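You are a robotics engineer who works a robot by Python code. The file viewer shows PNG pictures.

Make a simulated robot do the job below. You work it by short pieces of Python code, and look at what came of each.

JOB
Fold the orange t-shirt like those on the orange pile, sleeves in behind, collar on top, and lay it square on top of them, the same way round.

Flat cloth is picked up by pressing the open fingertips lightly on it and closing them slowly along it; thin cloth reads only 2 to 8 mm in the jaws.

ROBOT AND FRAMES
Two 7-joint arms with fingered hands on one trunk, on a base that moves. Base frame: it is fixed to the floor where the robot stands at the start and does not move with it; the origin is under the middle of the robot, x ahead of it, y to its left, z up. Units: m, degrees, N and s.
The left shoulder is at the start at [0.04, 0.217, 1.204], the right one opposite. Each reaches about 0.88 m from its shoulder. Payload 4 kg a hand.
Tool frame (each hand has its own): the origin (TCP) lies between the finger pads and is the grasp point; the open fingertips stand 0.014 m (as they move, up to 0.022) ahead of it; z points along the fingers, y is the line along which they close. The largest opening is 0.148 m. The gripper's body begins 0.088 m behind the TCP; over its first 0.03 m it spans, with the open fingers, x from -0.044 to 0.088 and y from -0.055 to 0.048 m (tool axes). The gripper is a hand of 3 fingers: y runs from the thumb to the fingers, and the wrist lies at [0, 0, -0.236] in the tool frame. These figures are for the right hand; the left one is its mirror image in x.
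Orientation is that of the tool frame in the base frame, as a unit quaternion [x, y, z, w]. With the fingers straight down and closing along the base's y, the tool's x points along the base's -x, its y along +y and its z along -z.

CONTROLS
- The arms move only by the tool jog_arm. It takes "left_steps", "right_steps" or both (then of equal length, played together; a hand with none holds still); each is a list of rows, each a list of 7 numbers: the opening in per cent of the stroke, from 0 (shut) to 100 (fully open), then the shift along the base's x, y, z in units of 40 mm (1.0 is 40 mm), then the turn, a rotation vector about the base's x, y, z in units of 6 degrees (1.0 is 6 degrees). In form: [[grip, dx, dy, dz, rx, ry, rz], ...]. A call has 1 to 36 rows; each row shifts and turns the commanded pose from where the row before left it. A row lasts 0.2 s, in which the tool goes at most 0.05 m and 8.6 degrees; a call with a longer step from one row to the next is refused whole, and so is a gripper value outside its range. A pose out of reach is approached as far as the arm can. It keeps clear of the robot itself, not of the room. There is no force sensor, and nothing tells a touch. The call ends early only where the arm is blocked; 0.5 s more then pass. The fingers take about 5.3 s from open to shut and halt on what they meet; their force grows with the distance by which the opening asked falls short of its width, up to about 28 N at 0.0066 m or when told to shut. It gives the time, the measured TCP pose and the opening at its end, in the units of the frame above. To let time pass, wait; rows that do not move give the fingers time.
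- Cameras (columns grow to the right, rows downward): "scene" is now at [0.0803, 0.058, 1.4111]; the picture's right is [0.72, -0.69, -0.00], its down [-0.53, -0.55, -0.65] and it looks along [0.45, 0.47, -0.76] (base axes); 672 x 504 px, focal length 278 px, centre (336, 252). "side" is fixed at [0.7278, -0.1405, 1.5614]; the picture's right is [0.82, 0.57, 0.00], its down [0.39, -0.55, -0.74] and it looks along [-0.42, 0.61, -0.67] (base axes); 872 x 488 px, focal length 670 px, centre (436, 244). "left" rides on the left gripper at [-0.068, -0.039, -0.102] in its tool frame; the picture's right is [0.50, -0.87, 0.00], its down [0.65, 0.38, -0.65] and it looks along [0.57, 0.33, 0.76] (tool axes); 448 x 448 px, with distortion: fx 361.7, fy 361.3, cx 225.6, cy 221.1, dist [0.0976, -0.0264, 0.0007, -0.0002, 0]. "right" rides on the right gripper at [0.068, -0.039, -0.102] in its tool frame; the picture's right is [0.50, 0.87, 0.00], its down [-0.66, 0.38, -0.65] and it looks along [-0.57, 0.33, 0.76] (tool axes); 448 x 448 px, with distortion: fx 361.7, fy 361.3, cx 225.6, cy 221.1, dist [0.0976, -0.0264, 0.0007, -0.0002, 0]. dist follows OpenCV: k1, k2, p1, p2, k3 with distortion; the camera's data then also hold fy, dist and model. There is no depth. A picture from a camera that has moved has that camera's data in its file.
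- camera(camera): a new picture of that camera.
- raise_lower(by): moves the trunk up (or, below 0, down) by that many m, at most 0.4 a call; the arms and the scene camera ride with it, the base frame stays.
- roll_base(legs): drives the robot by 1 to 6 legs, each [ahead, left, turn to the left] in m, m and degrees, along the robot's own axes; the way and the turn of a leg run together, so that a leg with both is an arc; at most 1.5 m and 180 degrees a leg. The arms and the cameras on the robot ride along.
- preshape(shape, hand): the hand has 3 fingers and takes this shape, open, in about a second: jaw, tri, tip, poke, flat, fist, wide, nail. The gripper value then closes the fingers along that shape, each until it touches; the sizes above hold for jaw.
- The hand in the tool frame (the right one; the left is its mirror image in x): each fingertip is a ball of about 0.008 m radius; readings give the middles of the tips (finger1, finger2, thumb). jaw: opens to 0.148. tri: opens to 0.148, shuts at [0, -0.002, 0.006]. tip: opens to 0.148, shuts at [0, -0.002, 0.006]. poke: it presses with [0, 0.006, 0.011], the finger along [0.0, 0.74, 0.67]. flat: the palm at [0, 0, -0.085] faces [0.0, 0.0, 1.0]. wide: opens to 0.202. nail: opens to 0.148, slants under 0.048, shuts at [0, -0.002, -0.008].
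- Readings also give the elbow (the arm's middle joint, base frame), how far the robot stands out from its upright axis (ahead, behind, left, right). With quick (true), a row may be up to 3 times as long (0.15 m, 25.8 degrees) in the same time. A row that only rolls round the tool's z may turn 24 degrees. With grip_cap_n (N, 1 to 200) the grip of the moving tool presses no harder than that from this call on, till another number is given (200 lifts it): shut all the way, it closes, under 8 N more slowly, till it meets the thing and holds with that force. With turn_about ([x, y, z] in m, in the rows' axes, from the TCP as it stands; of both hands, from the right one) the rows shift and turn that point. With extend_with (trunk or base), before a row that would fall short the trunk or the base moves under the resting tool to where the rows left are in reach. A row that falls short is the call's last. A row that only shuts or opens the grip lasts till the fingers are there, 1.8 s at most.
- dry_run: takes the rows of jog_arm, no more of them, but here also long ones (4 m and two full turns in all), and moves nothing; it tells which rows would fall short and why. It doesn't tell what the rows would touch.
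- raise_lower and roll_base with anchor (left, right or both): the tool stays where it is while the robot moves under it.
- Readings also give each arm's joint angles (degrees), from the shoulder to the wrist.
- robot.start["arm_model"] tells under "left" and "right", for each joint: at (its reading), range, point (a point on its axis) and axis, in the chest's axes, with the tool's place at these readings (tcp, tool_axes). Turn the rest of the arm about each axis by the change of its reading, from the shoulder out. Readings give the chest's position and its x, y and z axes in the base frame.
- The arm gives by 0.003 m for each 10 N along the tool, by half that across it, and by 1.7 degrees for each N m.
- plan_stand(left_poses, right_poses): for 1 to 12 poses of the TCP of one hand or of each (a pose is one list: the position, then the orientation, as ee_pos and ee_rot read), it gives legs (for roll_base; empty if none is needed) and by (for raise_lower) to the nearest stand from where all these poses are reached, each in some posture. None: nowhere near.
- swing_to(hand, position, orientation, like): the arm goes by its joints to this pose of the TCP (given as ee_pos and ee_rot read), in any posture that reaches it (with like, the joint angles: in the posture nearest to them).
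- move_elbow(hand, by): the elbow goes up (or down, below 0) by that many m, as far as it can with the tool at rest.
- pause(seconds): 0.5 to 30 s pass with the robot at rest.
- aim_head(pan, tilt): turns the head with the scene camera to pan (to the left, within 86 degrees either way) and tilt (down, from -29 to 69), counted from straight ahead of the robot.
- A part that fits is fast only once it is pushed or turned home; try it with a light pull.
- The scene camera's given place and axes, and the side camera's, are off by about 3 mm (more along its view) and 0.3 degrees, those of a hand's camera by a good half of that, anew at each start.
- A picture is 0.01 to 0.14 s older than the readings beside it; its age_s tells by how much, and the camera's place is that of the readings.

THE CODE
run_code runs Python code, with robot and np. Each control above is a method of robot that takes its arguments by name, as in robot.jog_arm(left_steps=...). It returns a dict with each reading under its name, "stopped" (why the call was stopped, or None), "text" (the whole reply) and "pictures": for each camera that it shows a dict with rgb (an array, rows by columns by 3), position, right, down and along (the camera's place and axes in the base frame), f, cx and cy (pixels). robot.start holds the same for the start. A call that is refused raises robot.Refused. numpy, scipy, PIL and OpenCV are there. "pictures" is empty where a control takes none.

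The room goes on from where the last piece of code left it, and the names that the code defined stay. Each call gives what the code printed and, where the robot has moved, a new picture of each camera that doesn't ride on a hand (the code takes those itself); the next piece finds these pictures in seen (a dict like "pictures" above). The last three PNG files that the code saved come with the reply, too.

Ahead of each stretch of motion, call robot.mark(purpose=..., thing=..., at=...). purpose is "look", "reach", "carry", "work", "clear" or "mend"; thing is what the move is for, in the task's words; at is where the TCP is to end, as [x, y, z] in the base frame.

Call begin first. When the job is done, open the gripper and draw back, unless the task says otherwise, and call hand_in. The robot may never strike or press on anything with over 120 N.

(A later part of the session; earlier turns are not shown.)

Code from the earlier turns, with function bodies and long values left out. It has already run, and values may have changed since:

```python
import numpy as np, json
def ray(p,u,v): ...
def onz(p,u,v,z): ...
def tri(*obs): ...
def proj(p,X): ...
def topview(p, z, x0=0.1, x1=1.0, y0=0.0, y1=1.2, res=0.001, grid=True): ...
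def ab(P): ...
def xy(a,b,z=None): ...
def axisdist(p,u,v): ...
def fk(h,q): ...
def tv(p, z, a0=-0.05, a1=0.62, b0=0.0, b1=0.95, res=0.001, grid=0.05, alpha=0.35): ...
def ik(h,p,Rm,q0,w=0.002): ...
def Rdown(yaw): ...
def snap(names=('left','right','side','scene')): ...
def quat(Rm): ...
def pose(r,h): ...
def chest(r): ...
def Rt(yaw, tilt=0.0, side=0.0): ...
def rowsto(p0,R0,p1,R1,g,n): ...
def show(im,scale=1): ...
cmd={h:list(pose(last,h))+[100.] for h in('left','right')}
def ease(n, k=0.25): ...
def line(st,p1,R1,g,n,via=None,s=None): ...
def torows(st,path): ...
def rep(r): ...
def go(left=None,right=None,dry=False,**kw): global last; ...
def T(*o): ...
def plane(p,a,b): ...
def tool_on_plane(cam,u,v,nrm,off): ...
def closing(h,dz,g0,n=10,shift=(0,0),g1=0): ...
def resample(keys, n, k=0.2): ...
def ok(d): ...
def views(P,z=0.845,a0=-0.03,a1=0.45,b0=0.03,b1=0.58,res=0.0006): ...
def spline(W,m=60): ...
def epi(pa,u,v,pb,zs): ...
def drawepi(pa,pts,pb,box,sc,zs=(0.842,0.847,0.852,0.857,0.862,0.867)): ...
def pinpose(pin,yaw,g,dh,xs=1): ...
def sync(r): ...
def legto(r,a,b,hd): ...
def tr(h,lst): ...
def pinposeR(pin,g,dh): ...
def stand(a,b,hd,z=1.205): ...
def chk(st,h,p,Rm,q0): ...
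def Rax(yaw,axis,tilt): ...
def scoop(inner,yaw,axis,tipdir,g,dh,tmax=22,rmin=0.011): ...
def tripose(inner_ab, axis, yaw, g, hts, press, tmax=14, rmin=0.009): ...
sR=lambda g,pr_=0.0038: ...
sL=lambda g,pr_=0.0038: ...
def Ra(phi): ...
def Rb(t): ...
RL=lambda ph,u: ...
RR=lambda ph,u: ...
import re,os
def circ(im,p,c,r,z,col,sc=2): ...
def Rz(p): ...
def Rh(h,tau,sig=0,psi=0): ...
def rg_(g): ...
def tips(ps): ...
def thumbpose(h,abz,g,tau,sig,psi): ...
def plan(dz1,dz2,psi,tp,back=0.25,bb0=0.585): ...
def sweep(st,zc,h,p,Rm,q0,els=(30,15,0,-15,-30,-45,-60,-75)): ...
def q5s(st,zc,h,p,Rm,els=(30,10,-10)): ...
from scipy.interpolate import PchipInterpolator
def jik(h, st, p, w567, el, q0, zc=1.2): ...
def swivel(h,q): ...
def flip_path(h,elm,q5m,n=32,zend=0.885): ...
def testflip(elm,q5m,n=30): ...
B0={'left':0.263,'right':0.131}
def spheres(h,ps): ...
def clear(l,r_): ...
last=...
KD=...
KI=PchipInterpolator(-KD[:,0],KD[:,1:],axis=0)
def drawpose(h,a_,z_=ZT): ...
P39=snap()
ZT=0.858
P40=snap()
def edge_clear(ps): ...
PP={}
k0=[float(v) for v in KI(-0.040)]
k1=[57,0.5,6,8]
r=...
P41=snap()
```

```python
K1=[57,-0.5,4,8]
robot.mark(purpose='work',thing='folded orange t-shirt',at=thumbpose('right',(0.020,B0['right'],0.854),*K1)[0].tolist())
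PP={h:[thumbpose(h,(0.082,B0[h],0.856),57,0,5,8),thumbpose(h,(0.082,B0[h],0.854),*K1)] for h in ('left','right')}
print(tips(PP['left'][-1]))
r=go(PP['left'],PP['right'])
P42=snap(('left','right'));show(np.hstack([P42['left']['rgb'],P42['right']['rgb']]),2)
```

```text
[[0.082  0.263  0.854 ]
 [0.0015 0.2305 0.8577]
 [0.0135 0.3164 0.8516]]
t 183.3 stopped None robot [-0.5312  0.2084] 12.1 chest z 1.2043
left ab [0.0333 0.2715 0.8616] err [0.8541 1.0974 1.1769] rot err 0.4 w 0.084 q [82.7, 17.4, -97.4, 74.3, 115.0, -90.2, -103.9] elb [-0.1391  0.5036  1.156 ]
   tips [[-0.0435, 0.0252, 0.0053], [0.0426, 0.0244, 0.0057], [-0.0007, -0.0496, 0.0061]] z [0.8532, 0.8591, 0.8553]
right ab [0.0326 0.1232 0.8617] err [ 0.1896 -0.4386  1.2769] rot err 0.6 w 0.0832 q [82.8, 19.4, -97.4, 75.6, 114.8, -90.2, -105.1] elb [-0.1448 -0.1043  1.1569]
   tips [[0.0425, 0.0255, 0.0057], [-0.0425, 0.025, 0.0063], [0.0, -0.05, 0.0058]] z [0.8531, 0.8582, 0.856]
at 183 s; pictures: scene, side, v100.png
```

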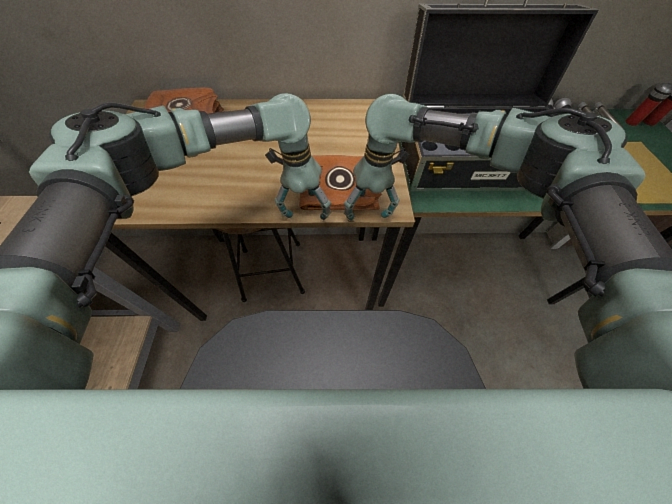

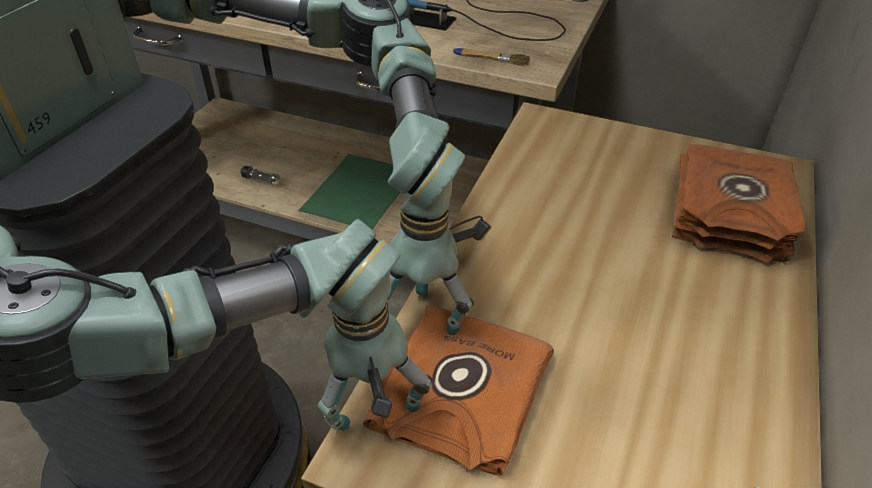

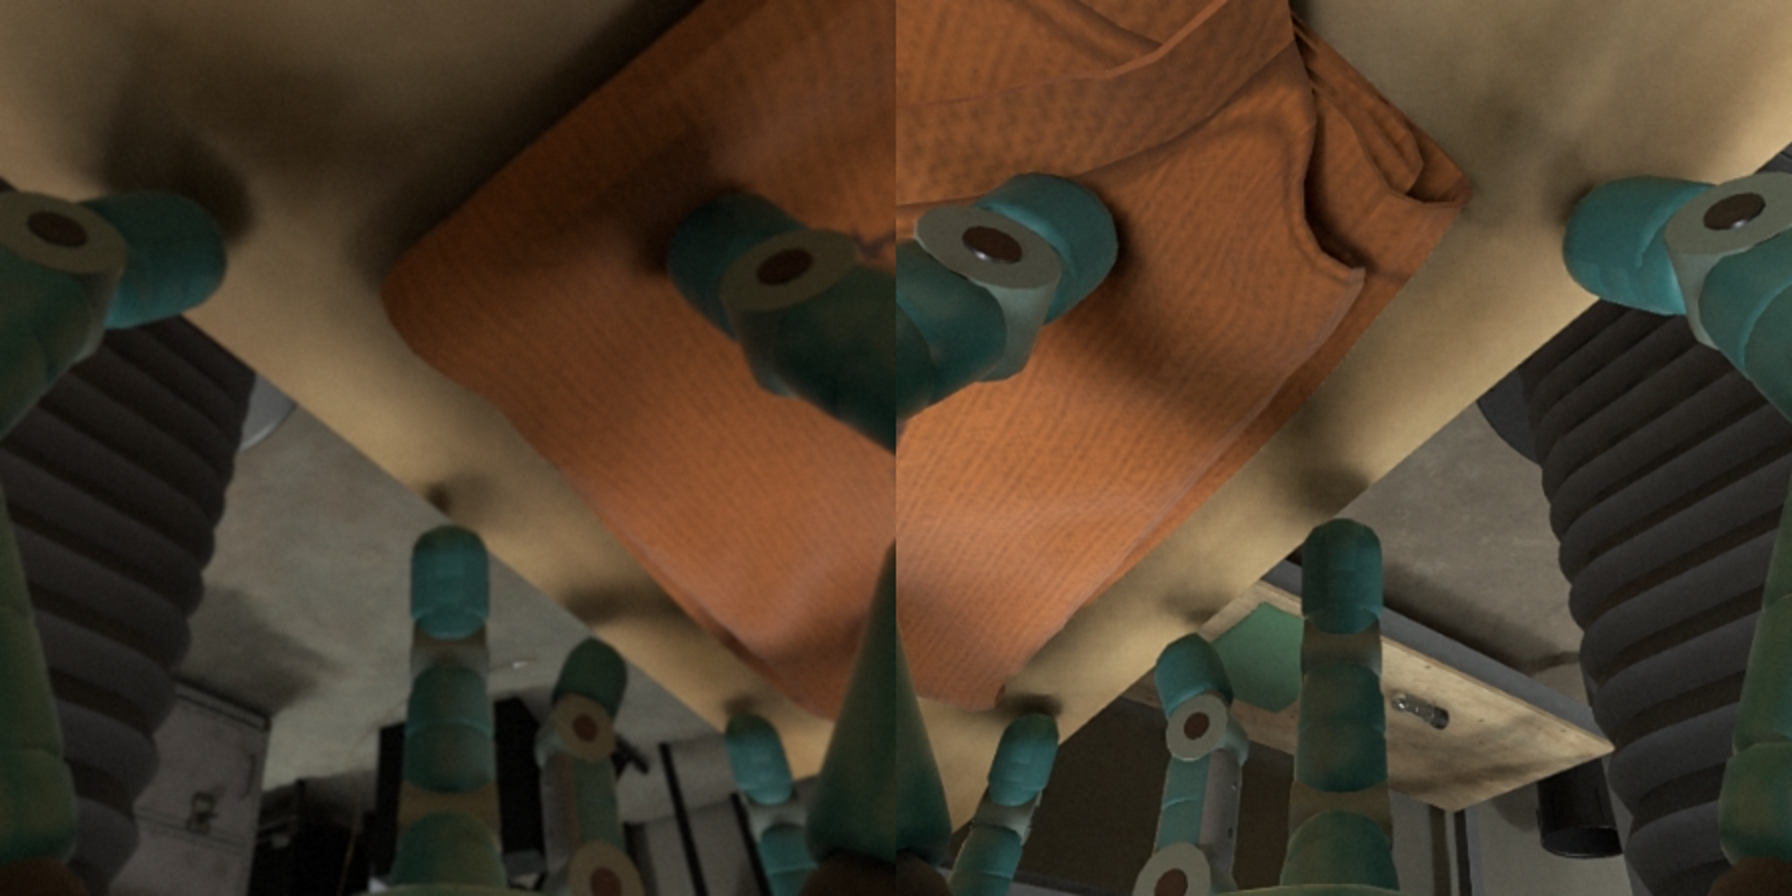

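```python
ZT=0.8535
PP={h:[thumbpose(h,(a_,B0[h],ZT),*K1) for a_ in (0.080,0.076,0.072,0.068,0.064,0.060,0.057)] for h in ('left','right')}
r=go(PP['left'],PP['right'])
P43=snap();views(P43,0.86,-0.08,0.33,0.0,0.4,0.0005)
```

```text
t 185.3 stopped None robot [-0.5312  0.2084] 12.1 chest z 1.2043
left ab [0.0089 0.2708 0.8611] err [1.44   0.4243 1.1769] rot err 0.7 w 0.0836 q [83.0, 19.7, -98.4, 82.0, 113.2, -89.2, -98.5] elb [-0.1422  0.5176  1.158 ]
   tips [[-0.0435, 0.0252, 0.0053], [0.0426, 0.0244, 0.0057], [-0.0007, -0.0496, 0.0061]] z [0.8525, 0.8585, 0.8551]
right ab [0.009  0.1234 0.8609] err [ 1.5978 -0.1662  0.9769] rot err 0.7 w 0.0832 q [83.0, 21.8, -98.4, 83.1, 113.0, -89.3, -100.0] elb [-0.149  -0.1188  1.158 ]
   tips [[0.0425, 0.0255, 0.0057], [-0.0425, 0.025, 0.0063], [0.0, -0.05, 0.0058]] z [0.8522, 0.8574, 0.8553]
at 185 s; pictures: scene, side, v101.png, v102.png
```

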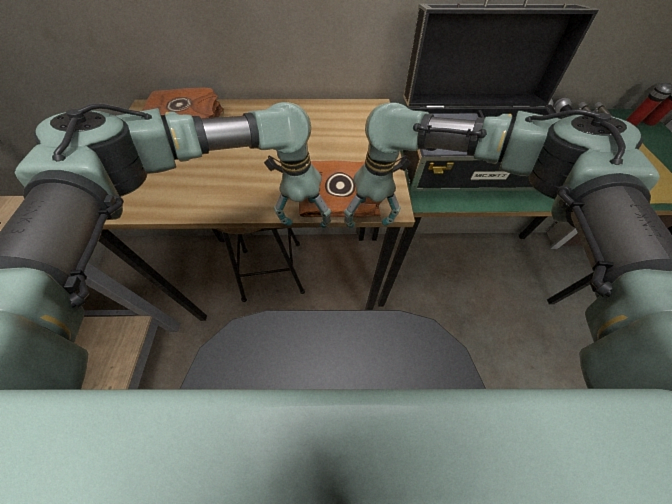

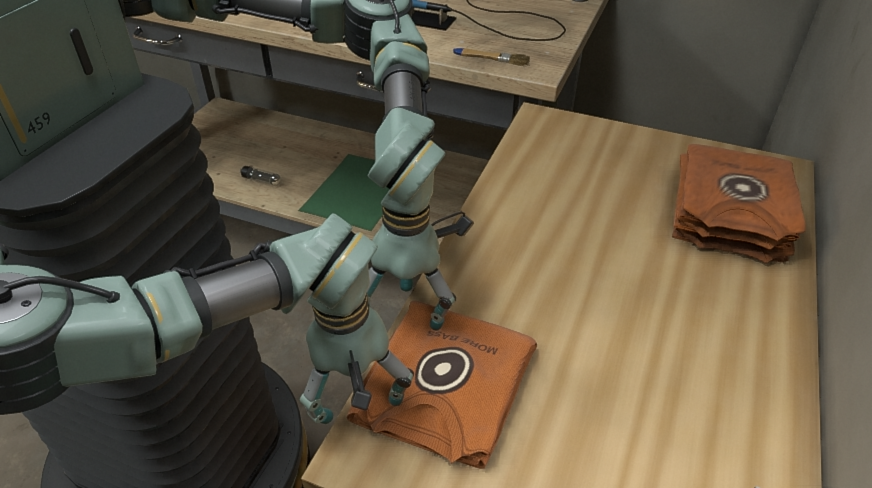

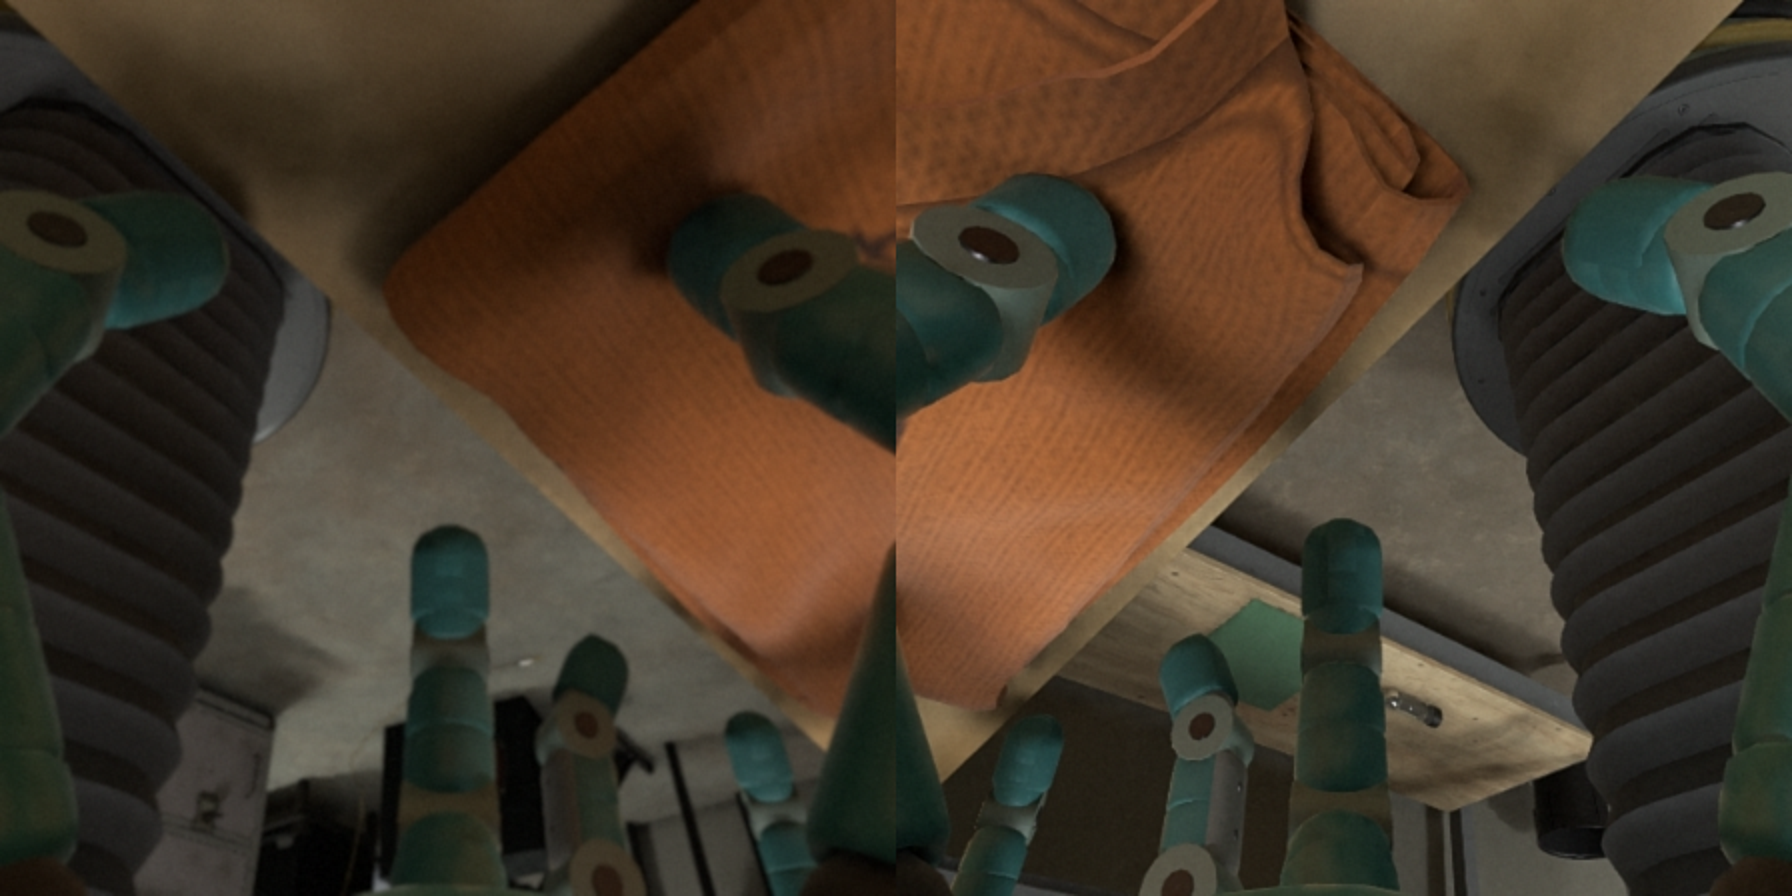

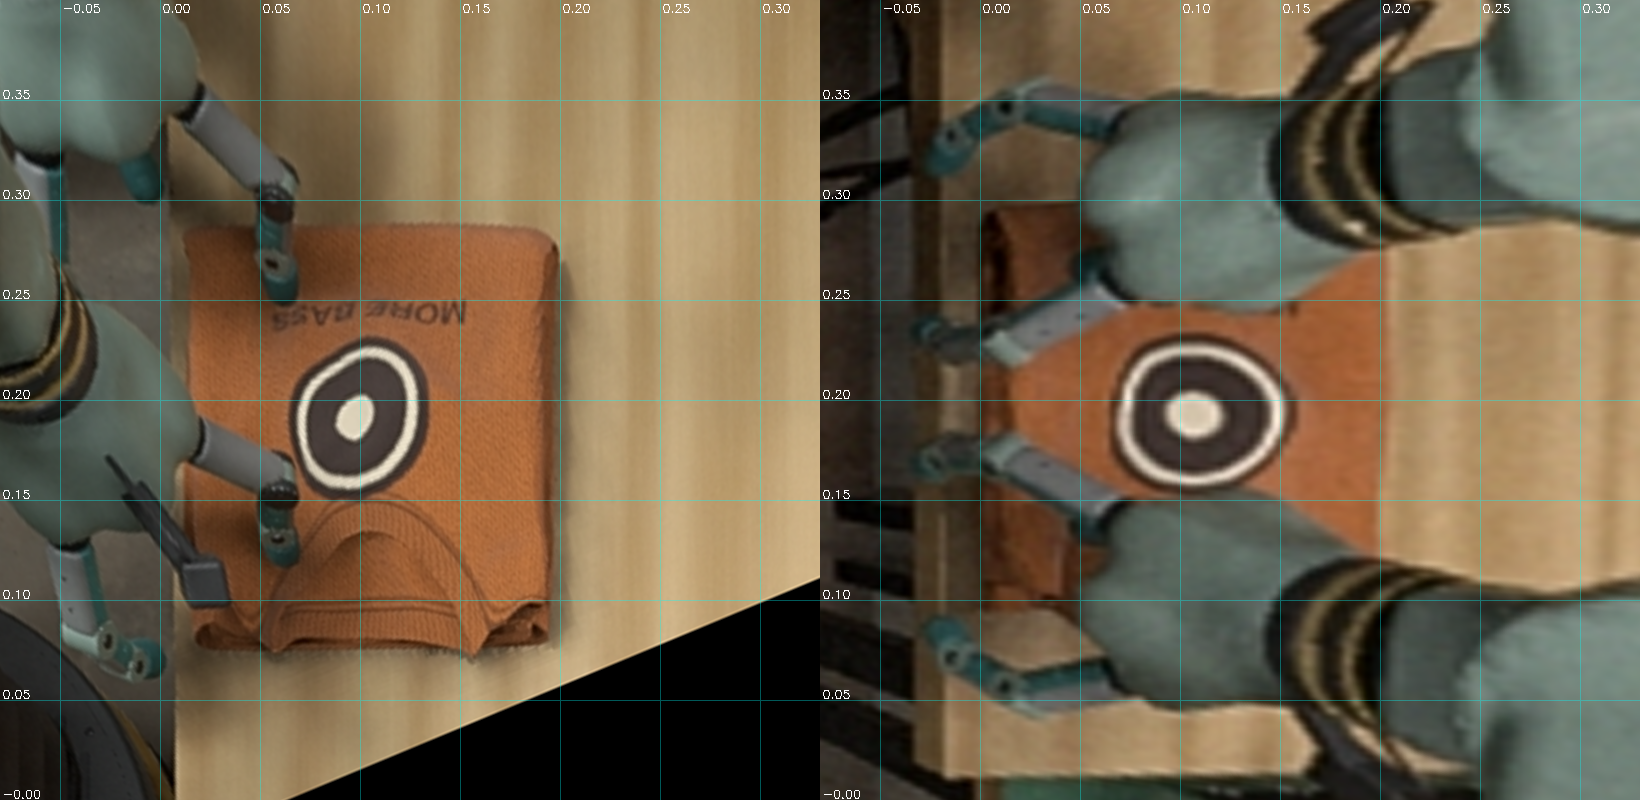

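```python
robot.mark(purpose='work',thing='folded orange t-shirt',at=thumbpose('right',(0.009,B0['right'],ZT),*K1)[0].tolist())
PP={h:[thumbpose(h,(a_,B0[h],ZT),*K1) for a_ in (0.055,0.050,0.045,0.039,0.033,0.027,0.021,0.016,0.012,0.009)] for h in ('left','right')}
r=go(PP['left'],PP['right'])
P44=snap();show(np.hstack([P44['left']['rgb'],P44['right']['rgb']]),2)
show(P44['side']['rgb'][270:488,260:560],5)
show(P44['scene']['rgb'][150:260,260:420],8)
```

```text
t 187.9 stopped None robot [-0.5312  0.2084] 12.1 chest z 1.2042
left ab [-0.0396  0.2709  0.8616] err [0.934  0.543  1.6769] rot err 0.7 w 0.0848 q [83.7, 23.2, -100.2, 95.2, 110.1, -88.1, -88.9] elb [-0.1486  0.5395  1.162 ]
   tips [[-0.0435, 0.0252, 0.0053], [0.0426, 0.0244, 0.0057], [0.0001, -0.0512, 0.0064]] z [0.8532, 0.8589, 0.8554]
right ab [-0.0398  0.1227  0.8608] err [ 0.8008 -0.905   0.8769] rot err 0.7 w 0.0832 q [83.6, 25.5, -100.3, 96.3, 109.8, -88.2, -90.6] elb [-0.1559 -0.1408  1.162 ]
   tips [[0.0425, 0.0255, 0.0057], [-0.0425, 0.025, 0.0063], [0.0, -0.05, 0.0058]] z [0.8522, 0.8572, 0.8552]
at 188 s; pictures: scene, side, v103.png, v104.png, v105.png
```

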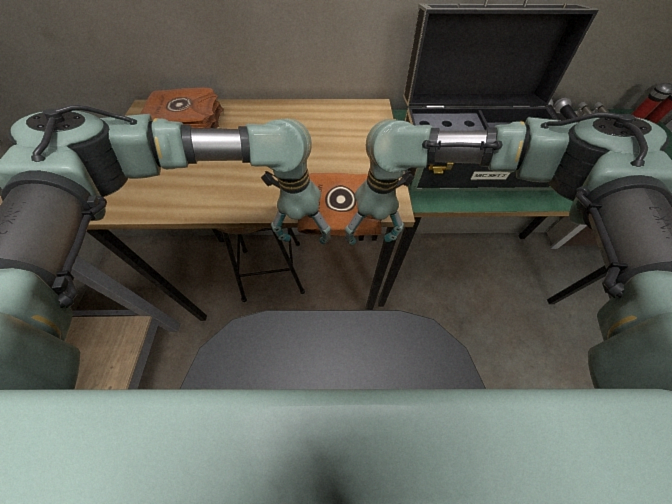

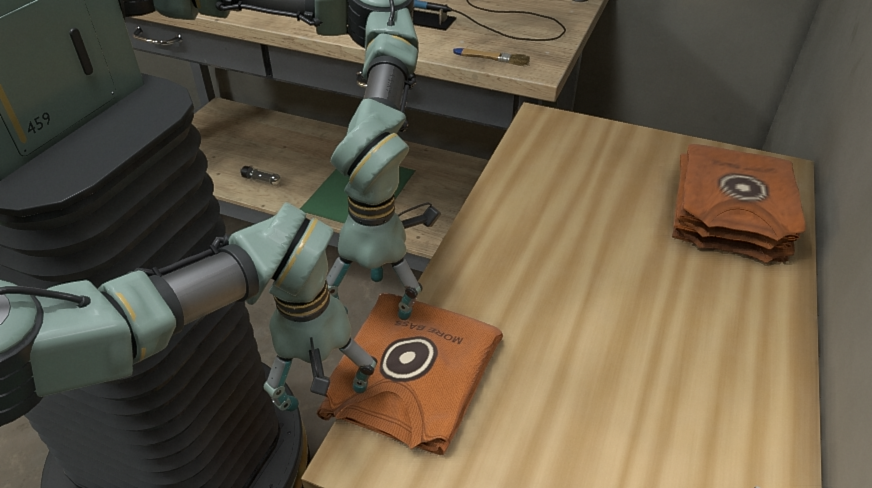

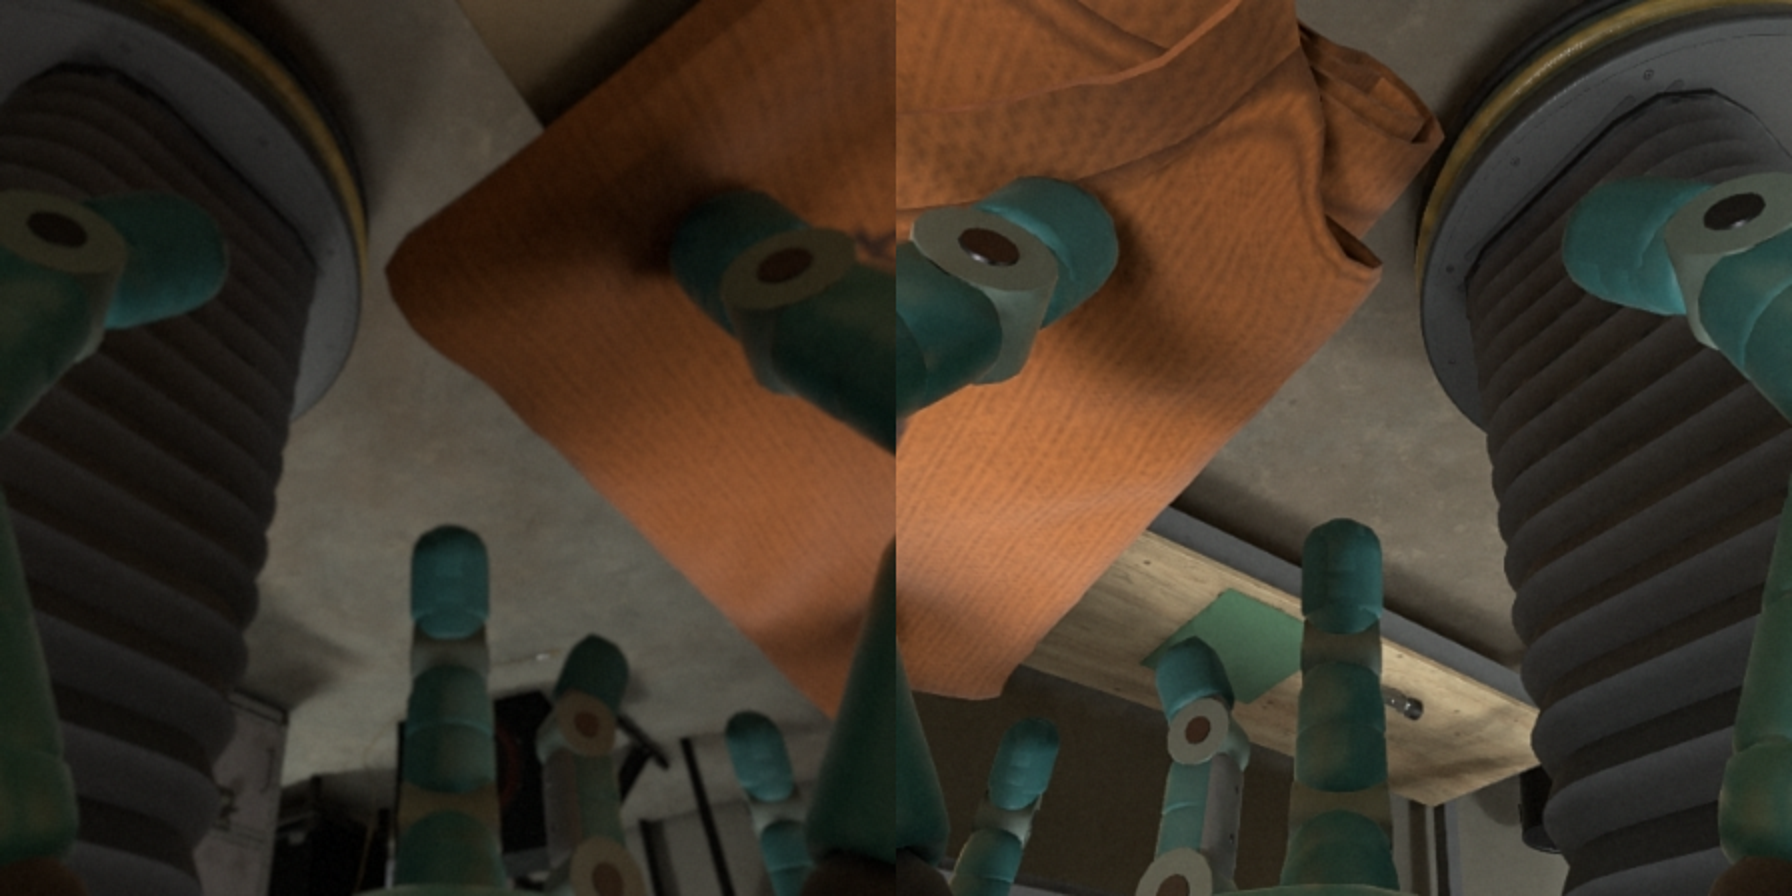

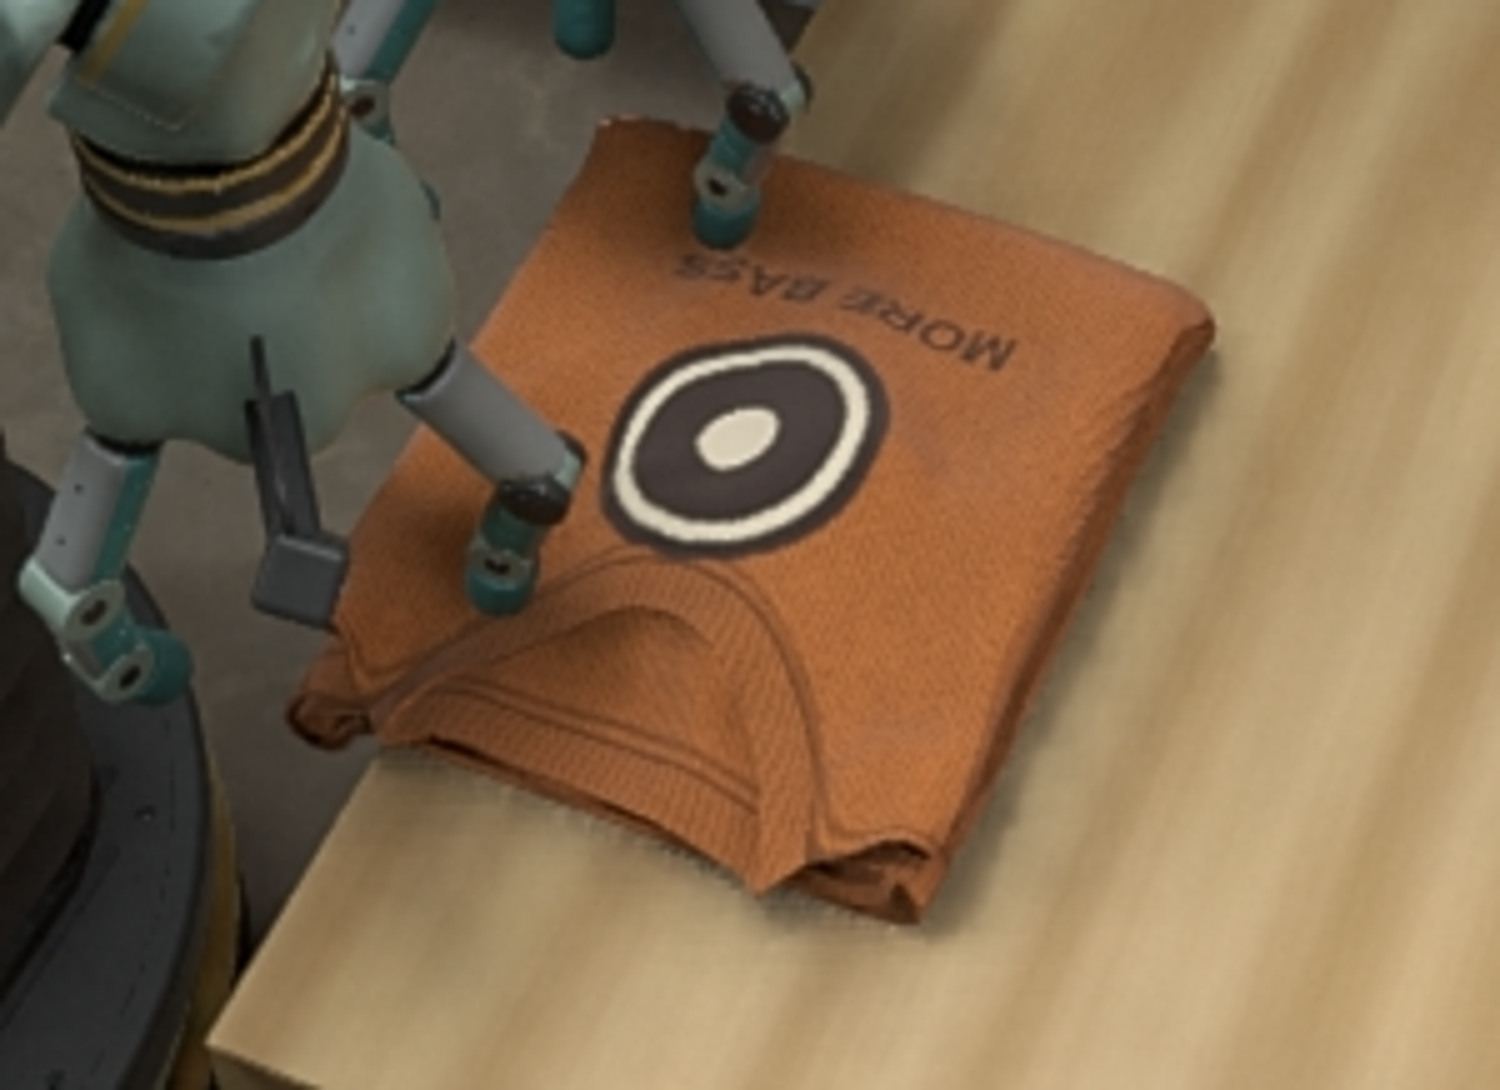

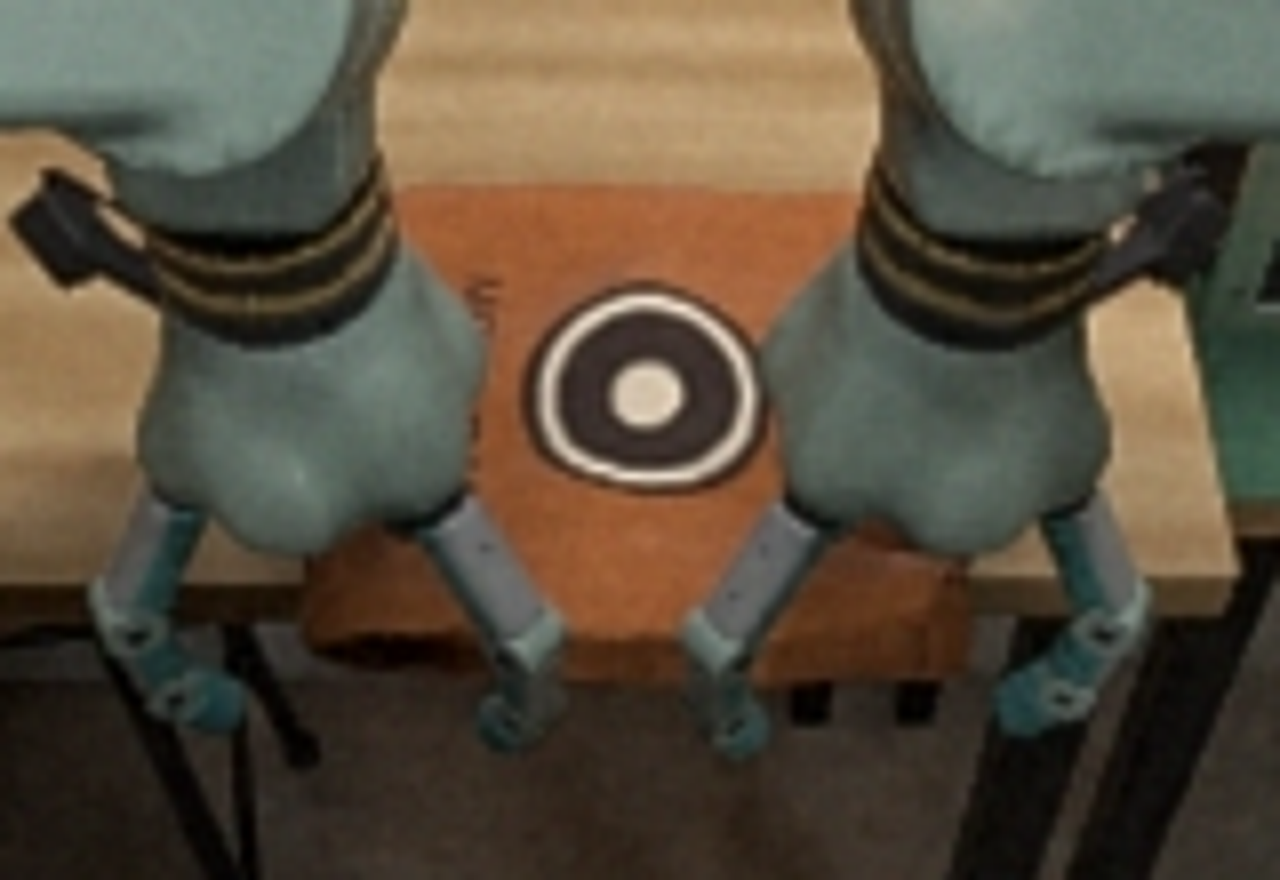

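```python
print('hem corner',T((P44['side'],260+290/5,270+715/5),(P44['right'],(1443-896)/2,135/2)))
print('hem corner2',T((P44['scene'],260+965/8,150+672/8),(P44['right'],(1443-896)/2,135/2)))
print('fold corner',T((P44['side'],260+603/5,270+122/5),(P44['left'],388/2,272/2)))
print('fold corner2',T((P44['scene'],260+305/8,150+635/8),(P44['left'],388/2,272/2)))
print('shoulder',T((P44['side'],260+335/5,270+625/5),(P44['right'],(1381-896)/2,270/2)))
for z in (0.84,0.83,0.82):
    print(z,[ab(onz(P44['scene'],260+u/8,150+v/8,z)).round(4).tolist() for u,v in ((400,668),(630,682),(800,682),(950,678))])
print('table edge scene',ab(onz(P44['scene'],260+200/8,150+586/8,0.837)),ab(onz(P44['scene'],260+1030/8,150+578/8,0.837)))
print('table edge left cam',ab(onz(P44['left'],460/2,5/2,0.837)),ab(onz(P44['left'],540/2,125/2,0.837)))
print('table edge right cam',ab(onz(P43['right'],(1700-896)/2,42/2,0.837)),ab(onz(P43['right'],(1400-896)/2,340/2,0.837)))
```

```text
hem corner (array([-0.0313,  0.0872,  0.83  ]), [0.0002, 0.0002])
hem corner2 (array([-0.0316,  0.0902,  0.8271]), [0.0024, 0.0024])
fold corner (array([-0.0391,  0.2903,  0.8454]), [0.0023, 0.0023])
fold corner2 (array([-0.0337,  0.296 ,  0.8537]), [0.0015, 0.0015])
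shoulder (array([-0.0413,  0.1201,  0.8197]), [0.0029, 0.0029])
0.84 [[-0.0372, 0.2693, 0.84], [-0.0429, 0.1983, 0.84], [-0.0431, 0.146, 0.84], [-0.0418, 0.0997, 0.84]]
0.83 [[-0.0301, 0.2704, 0.83], [-0.0358, 0.1982, 0.83], [-0.0361, 0.1449, 0.83], [-0.0348, 0.0978, 0.83]]
0.82 [[-0.0229, 0.2715, 0.82], [-0.0287, 0.198, 0.82], [-0.029, 0.1438, 0.82], [-0.0277, 0.0959, 0.82]]
table edge scene [-0.0027  0.3347  0.837 ] [-0.0008  0.0703  0.837 ]
table edge left cam [-0.0035  0.3127  0.837 ] [-0.0034  0.2916  0.837 ]
table edge right cam [-0.0013  0.0539  0.837 ] [-0.0021  0.1216  0.837 ]
at 188 s; pictures: none, as the robot has not moved
```

```python
KT=np.array([[-0.5,0.009,0.8535,57,4,8,0],[5,0.0085,0.859,57,3.5,8,0],[20,0.0065,0.860,57,2.5,7.5,0],[35,0.0045,0.861,56,1.5,7,0.15],[48,0.003,0.861,48,0.5,6.5,0.6],[58,0.002,0.861,42,0,6,0.95],[65,0.0015,0.861,38,0,6,1]])
KJ=PchipInterpolator(KT[:,0],KT[:,1:],axis=0)
B1={'left':0.255,'right':0.128}
def tiltpose(h,t):
    a_,z_,g,sg,ps,u=[float(v) for v in KJ(t)];return thumbpose(h,(a_,B0[h]*(1-u)+B1[h]*u,z_),g,t,sg,ps)
TS=(2,6,13,20,27,34,40,46,51.5,57,62,65)
PP={h:[tiltpose(h,t) for t in TS] for h in ('left','right')}
for l,r_ in zip(PP['left'],PP['right']): print(tips(l)[1:].round(4).tolist(),'edge %.4f hands %.3f'%(min(np.hypot(np.maximum(0,-0.0035-tips(l)[1:,0]),np.maximum(0,tips(l)[1:,2]-0.837)))-0.008,clear(l,r_)))
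d=go(PP['left'],PP['right'],dry=True)
if ok(d):
    robot.mark(purpose='reach',thing='folded orange t-shirt',at=PP['right'][-1][0].tolist())
    r=go(PP['left'],PP['right'])
    P45=snap();show(np.hstack([P45['left']['rgb'],P45['right']['rgb']]),2)
    show(P45['side']['rgb'][250:488,230:560],5)
```

```text
[[-0.0718, 0.2305, 0.8569], [-0.0596, 0.3164, 0.8512]] edge 0.0498 hands 0.032
[[-0.072, 0.2305, 0.8538], [-0.0594, 0.3163, 0.8487]] edge 0.0491 hands 0.032
[[-0.0716, 0.23, 0.8449], [-0.0588, 0.3159, 0.8406]] edge 0.0474 hands 0.032
[[-0.0699, 0.2293, 0.836], [-0.0573, 0.3152, 0.8325]] edge 0.0458 hands 0.031
[[-0.0669, 0.2283, 0.8279], [-0.0546, 0.314, 0.8252]] edge 0.0431 hands 0.030
[[-0.0624, 0.227, 0.8204], [-0.0506, 0.3119, 0.8185]] edge 0.0391 hands 0.028
[[-0.0561, 0.2262, 0.8155], [-0.0453, 0.3083, 0.8143]] edge 0.0338 hands 0.026
[[-0.0476, 0.2259, 0.8133], [-0.0381, 0.3024, 0.8127]] edge 0.0266 hands 0.025
[[-0.0404, 0.2253, 0.8119], [-0.0322, 0.2975, 0.8116]] edge 0.0207 hands 0.023
[[-0.0336, 0.2249, 0.8113], [-0.0264, 0.2929, 0.8113]] edge 0.0149 hands 0.022
[[-0.0279, 0.2257, 0.8115], [-0.0211, 0.29, 0.8115]] edge 0.0096 hands 0.022
[[-0.0245, 0.2263, 0.8119], [-0.018, 0.2885, 0.8119]] edge 0.0065 hands 0.022
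left_steps 12 max step 0.005765646923905 7.027765497489541
right_steps 12 max step 0.005765646923905004 7.027765497489545
every row is in reach
left fingertips at the last pose, as now bent (base frame): [[0.292, 0.383, 0.805], [0.302, 0.296, 0.805], [0.328, 0.342, 0.873]]
right fingertips at the last pose, as now bent (base frame): [[0.338, 0.167, 0.805], [0.312, 0.249, 0.805], [0.354, 0.218, 0.873]]
t 191.2 stopped None robot [-0.5312  0.2084] 12.1 chest z 1.2032
left ab [-0.0197  0.2575  0.8308] err [-0.5686  0.3648  0.0001] rot err 0.3 w 0.0568 q [61.3, 22.8, -112.9, 115.1, 21.5, -110.3, -36.5] elb [-0.194   0.5382  1.027 ]
   tips [[-0.0311, 0.0181, 0.0056], [0.0307, 0.0177, 0.006], [0.0, -0.036, 0.0058]] z [0.8121, 0.8122, 0.861]
right ab [-0.021   0.1256  0.8328] err [-1.9208 -0.1934  2.0001] rot err 0.6 w 0.028 q [59.7, 28.1, -111.2, 117.6, 16.6, -106.4, -40.3] elb [-0.2119 -0.1582  1.026 ]
   tips [[0.0115, 0.0071, 0.0009], [-0.0112, 0.0073, 0.0011], [-0.0002, -0.0222, 0.0026]] z [0.826, 0.8257, 0.8519]
at 192 s; pictures: scene, side, v106.png, v107.png
```

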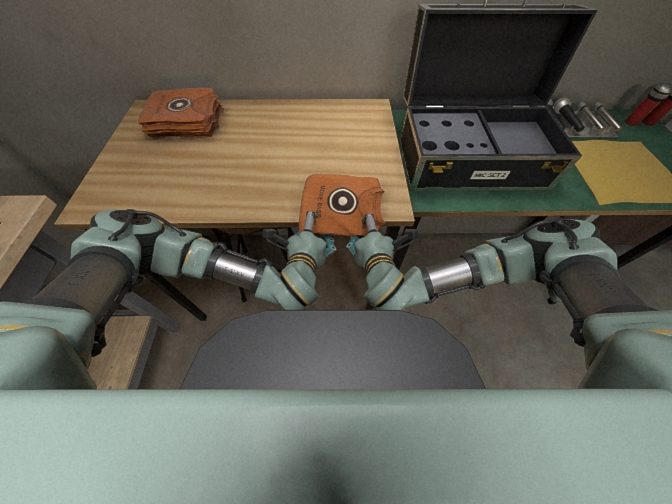

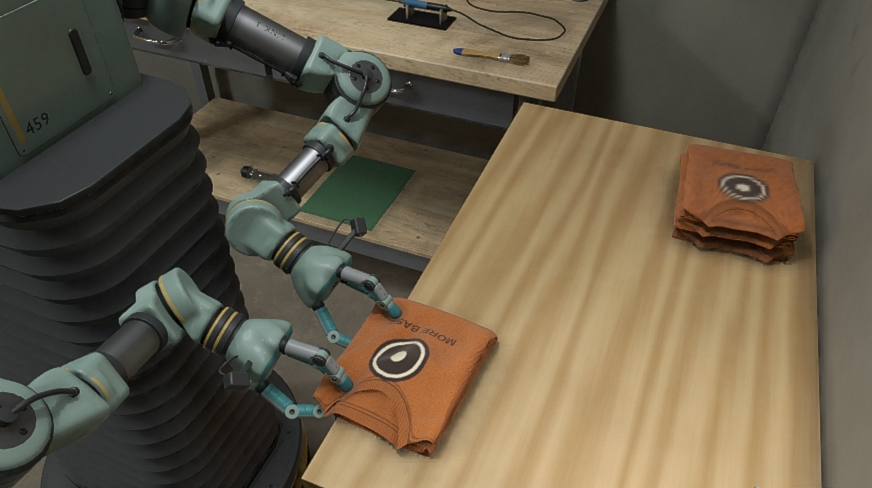

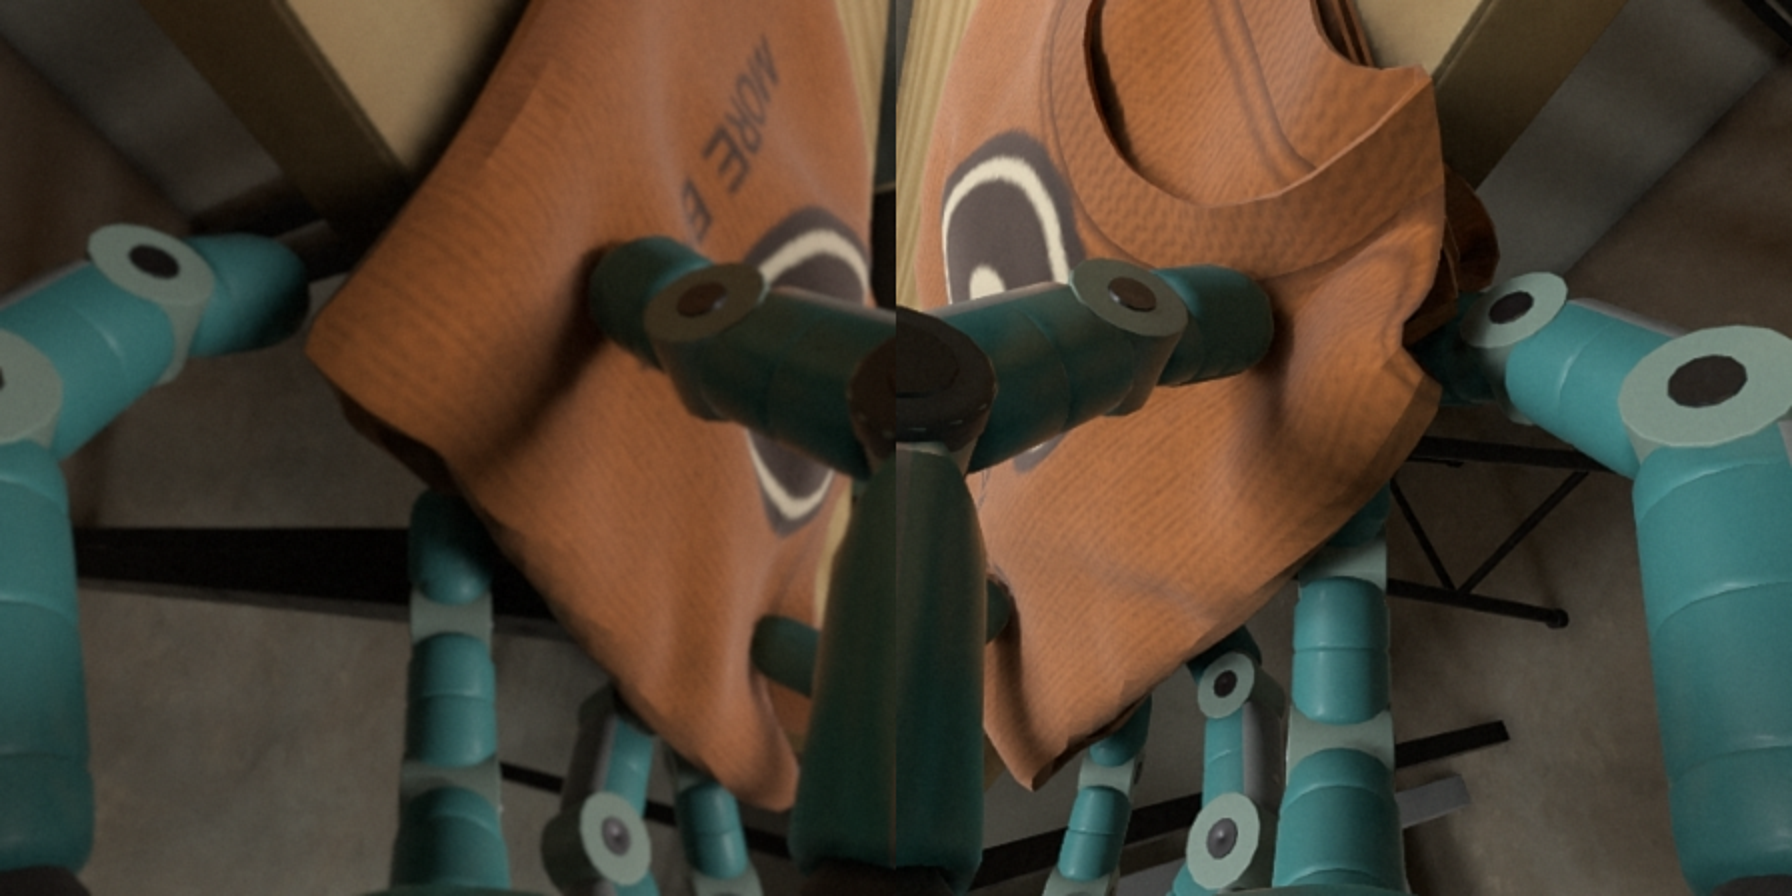

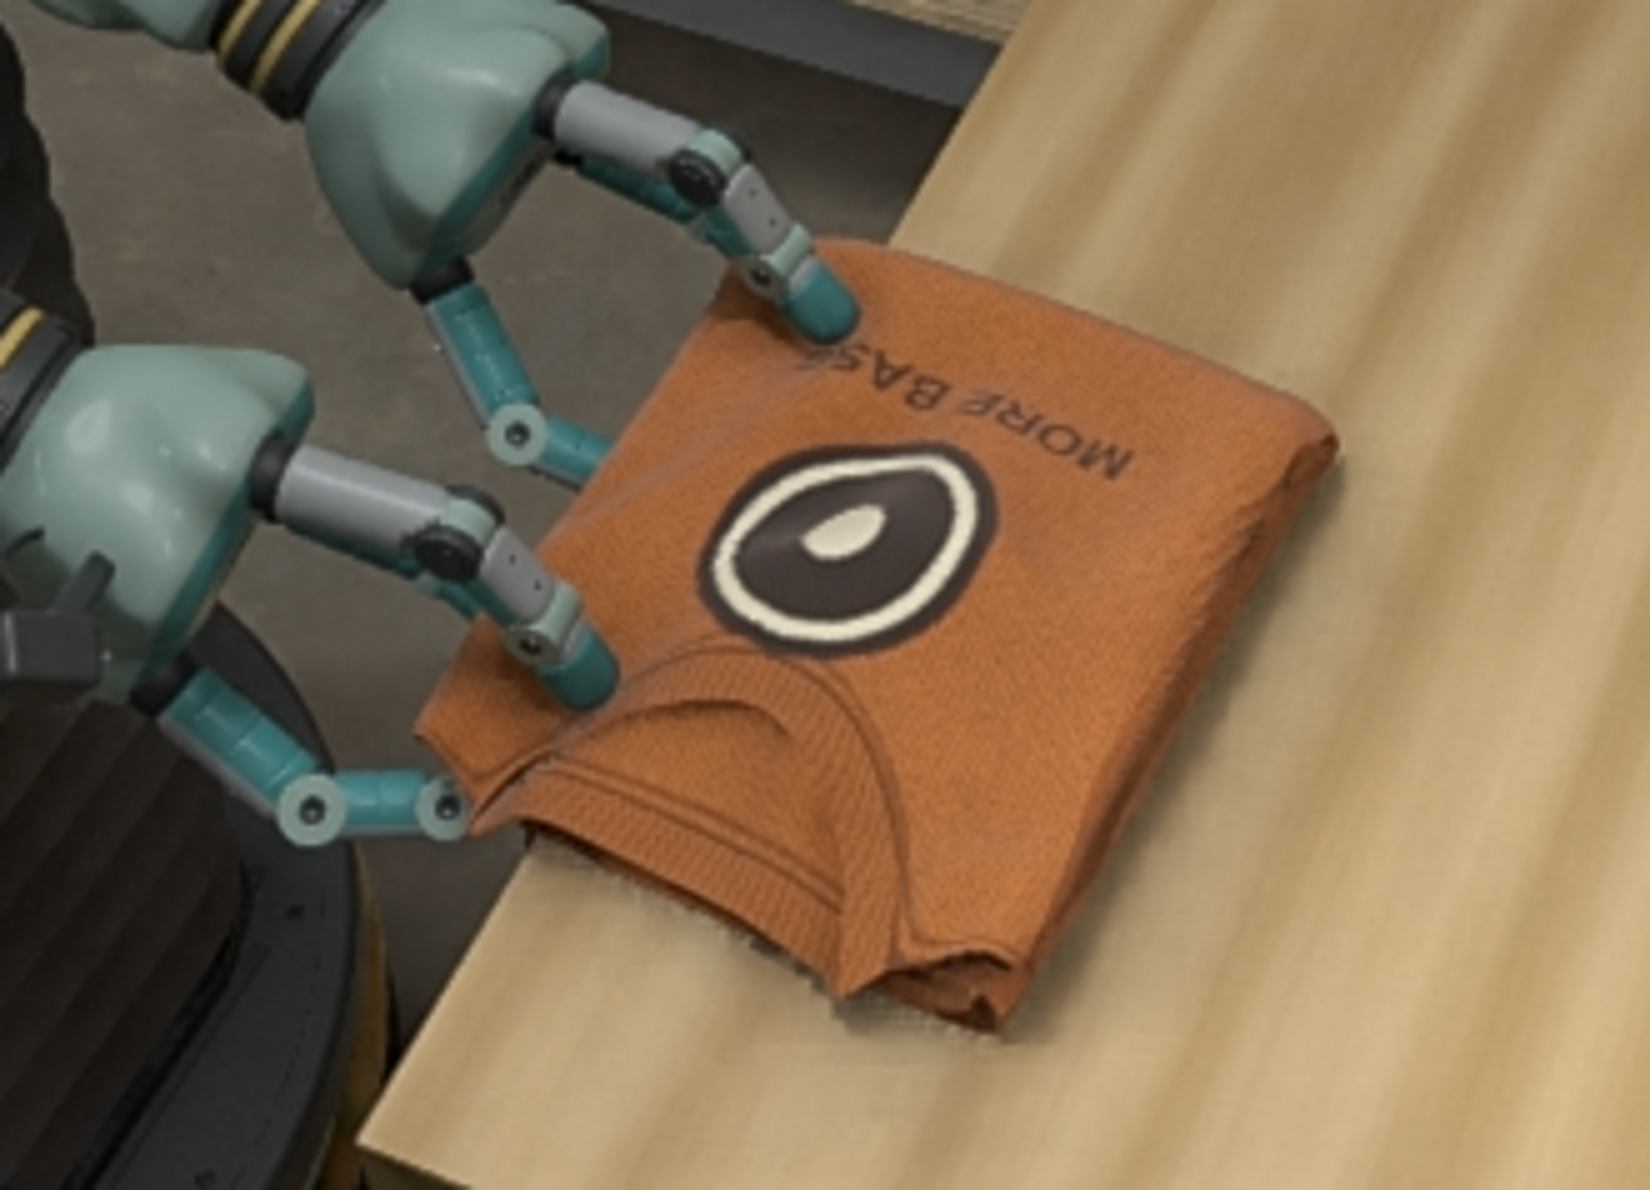

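```python
print(last['text'][:200]); print([l for l in last['text'].split('\n') if not re.match(r'^(left_|right_)',l)])
def br(im,g=0.6): return (255*(im/255.)**g).astype(np.uint8)
show(br(P45['right']['rgb'][20:340,170:448]),5)
show(br(P45['left']['rgb'][60:448,40:448]),4)
show(br(P45['scene']['rgb'][165:275,270:420]),10)
for h in ('left','right'):
    p,Rm=pose(last,h);print(h,[ab(p+Rm@np.array(t)).round(4).tolist() for t in last[h+'_fingertips']],'cam',ab(P45[h]['position']))
```

```text
time_s: 191.2
left_ee_pos: [0.3015, 0.3393, 0.8308]
left_ee_rot: [0.629, -0.561, 0.358, -0.403]
left_gripper_width: 0.0568
left_shape: jaw
left_fingertips: [[-0.0311, 0.0181, 0.0056], [0.0307, 0.0177,
['time_s: 191.2', "left joints allow a turn about the tool's z of: [170.0, -210.0]", "right joints allow a turn about the tool's z of: [230.0, -170.0]", 'trunk travel left (down, up): [-0.375, 0.131]', 'robot x, y, heading: [-0.1876, 0.1815, 12.1]', 'stands out: [0.55, 0.28, 0.4, 0.44]', 'chest position: [-0.187, 0.1804, 1.2032]', 'chest axes: [[0.9775, 0.2111, -0.0029], [-0.2111, 0.9775, 0.0002], [0.0029, 0.0005, 1.0]]', 'head pan, tilt: [-0.1, 57.9]']
left [[-0.019, 0.2888, 0.8121], [-0.0247, 0.2272, 0.8122], [0.0006, 0.2554, 0.861]] cam [-0.0878  0.3325  0.9075]
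right [[-0.0219, 0.114, 0.826], [-0.0242, 0.1366, 0.8257], [-0.0096, 0.1271, 0.8519]] cam [-0.0917  0.0512  0.9111]
at 192 s; pictures: v108.png, v109.png, v110.png
```

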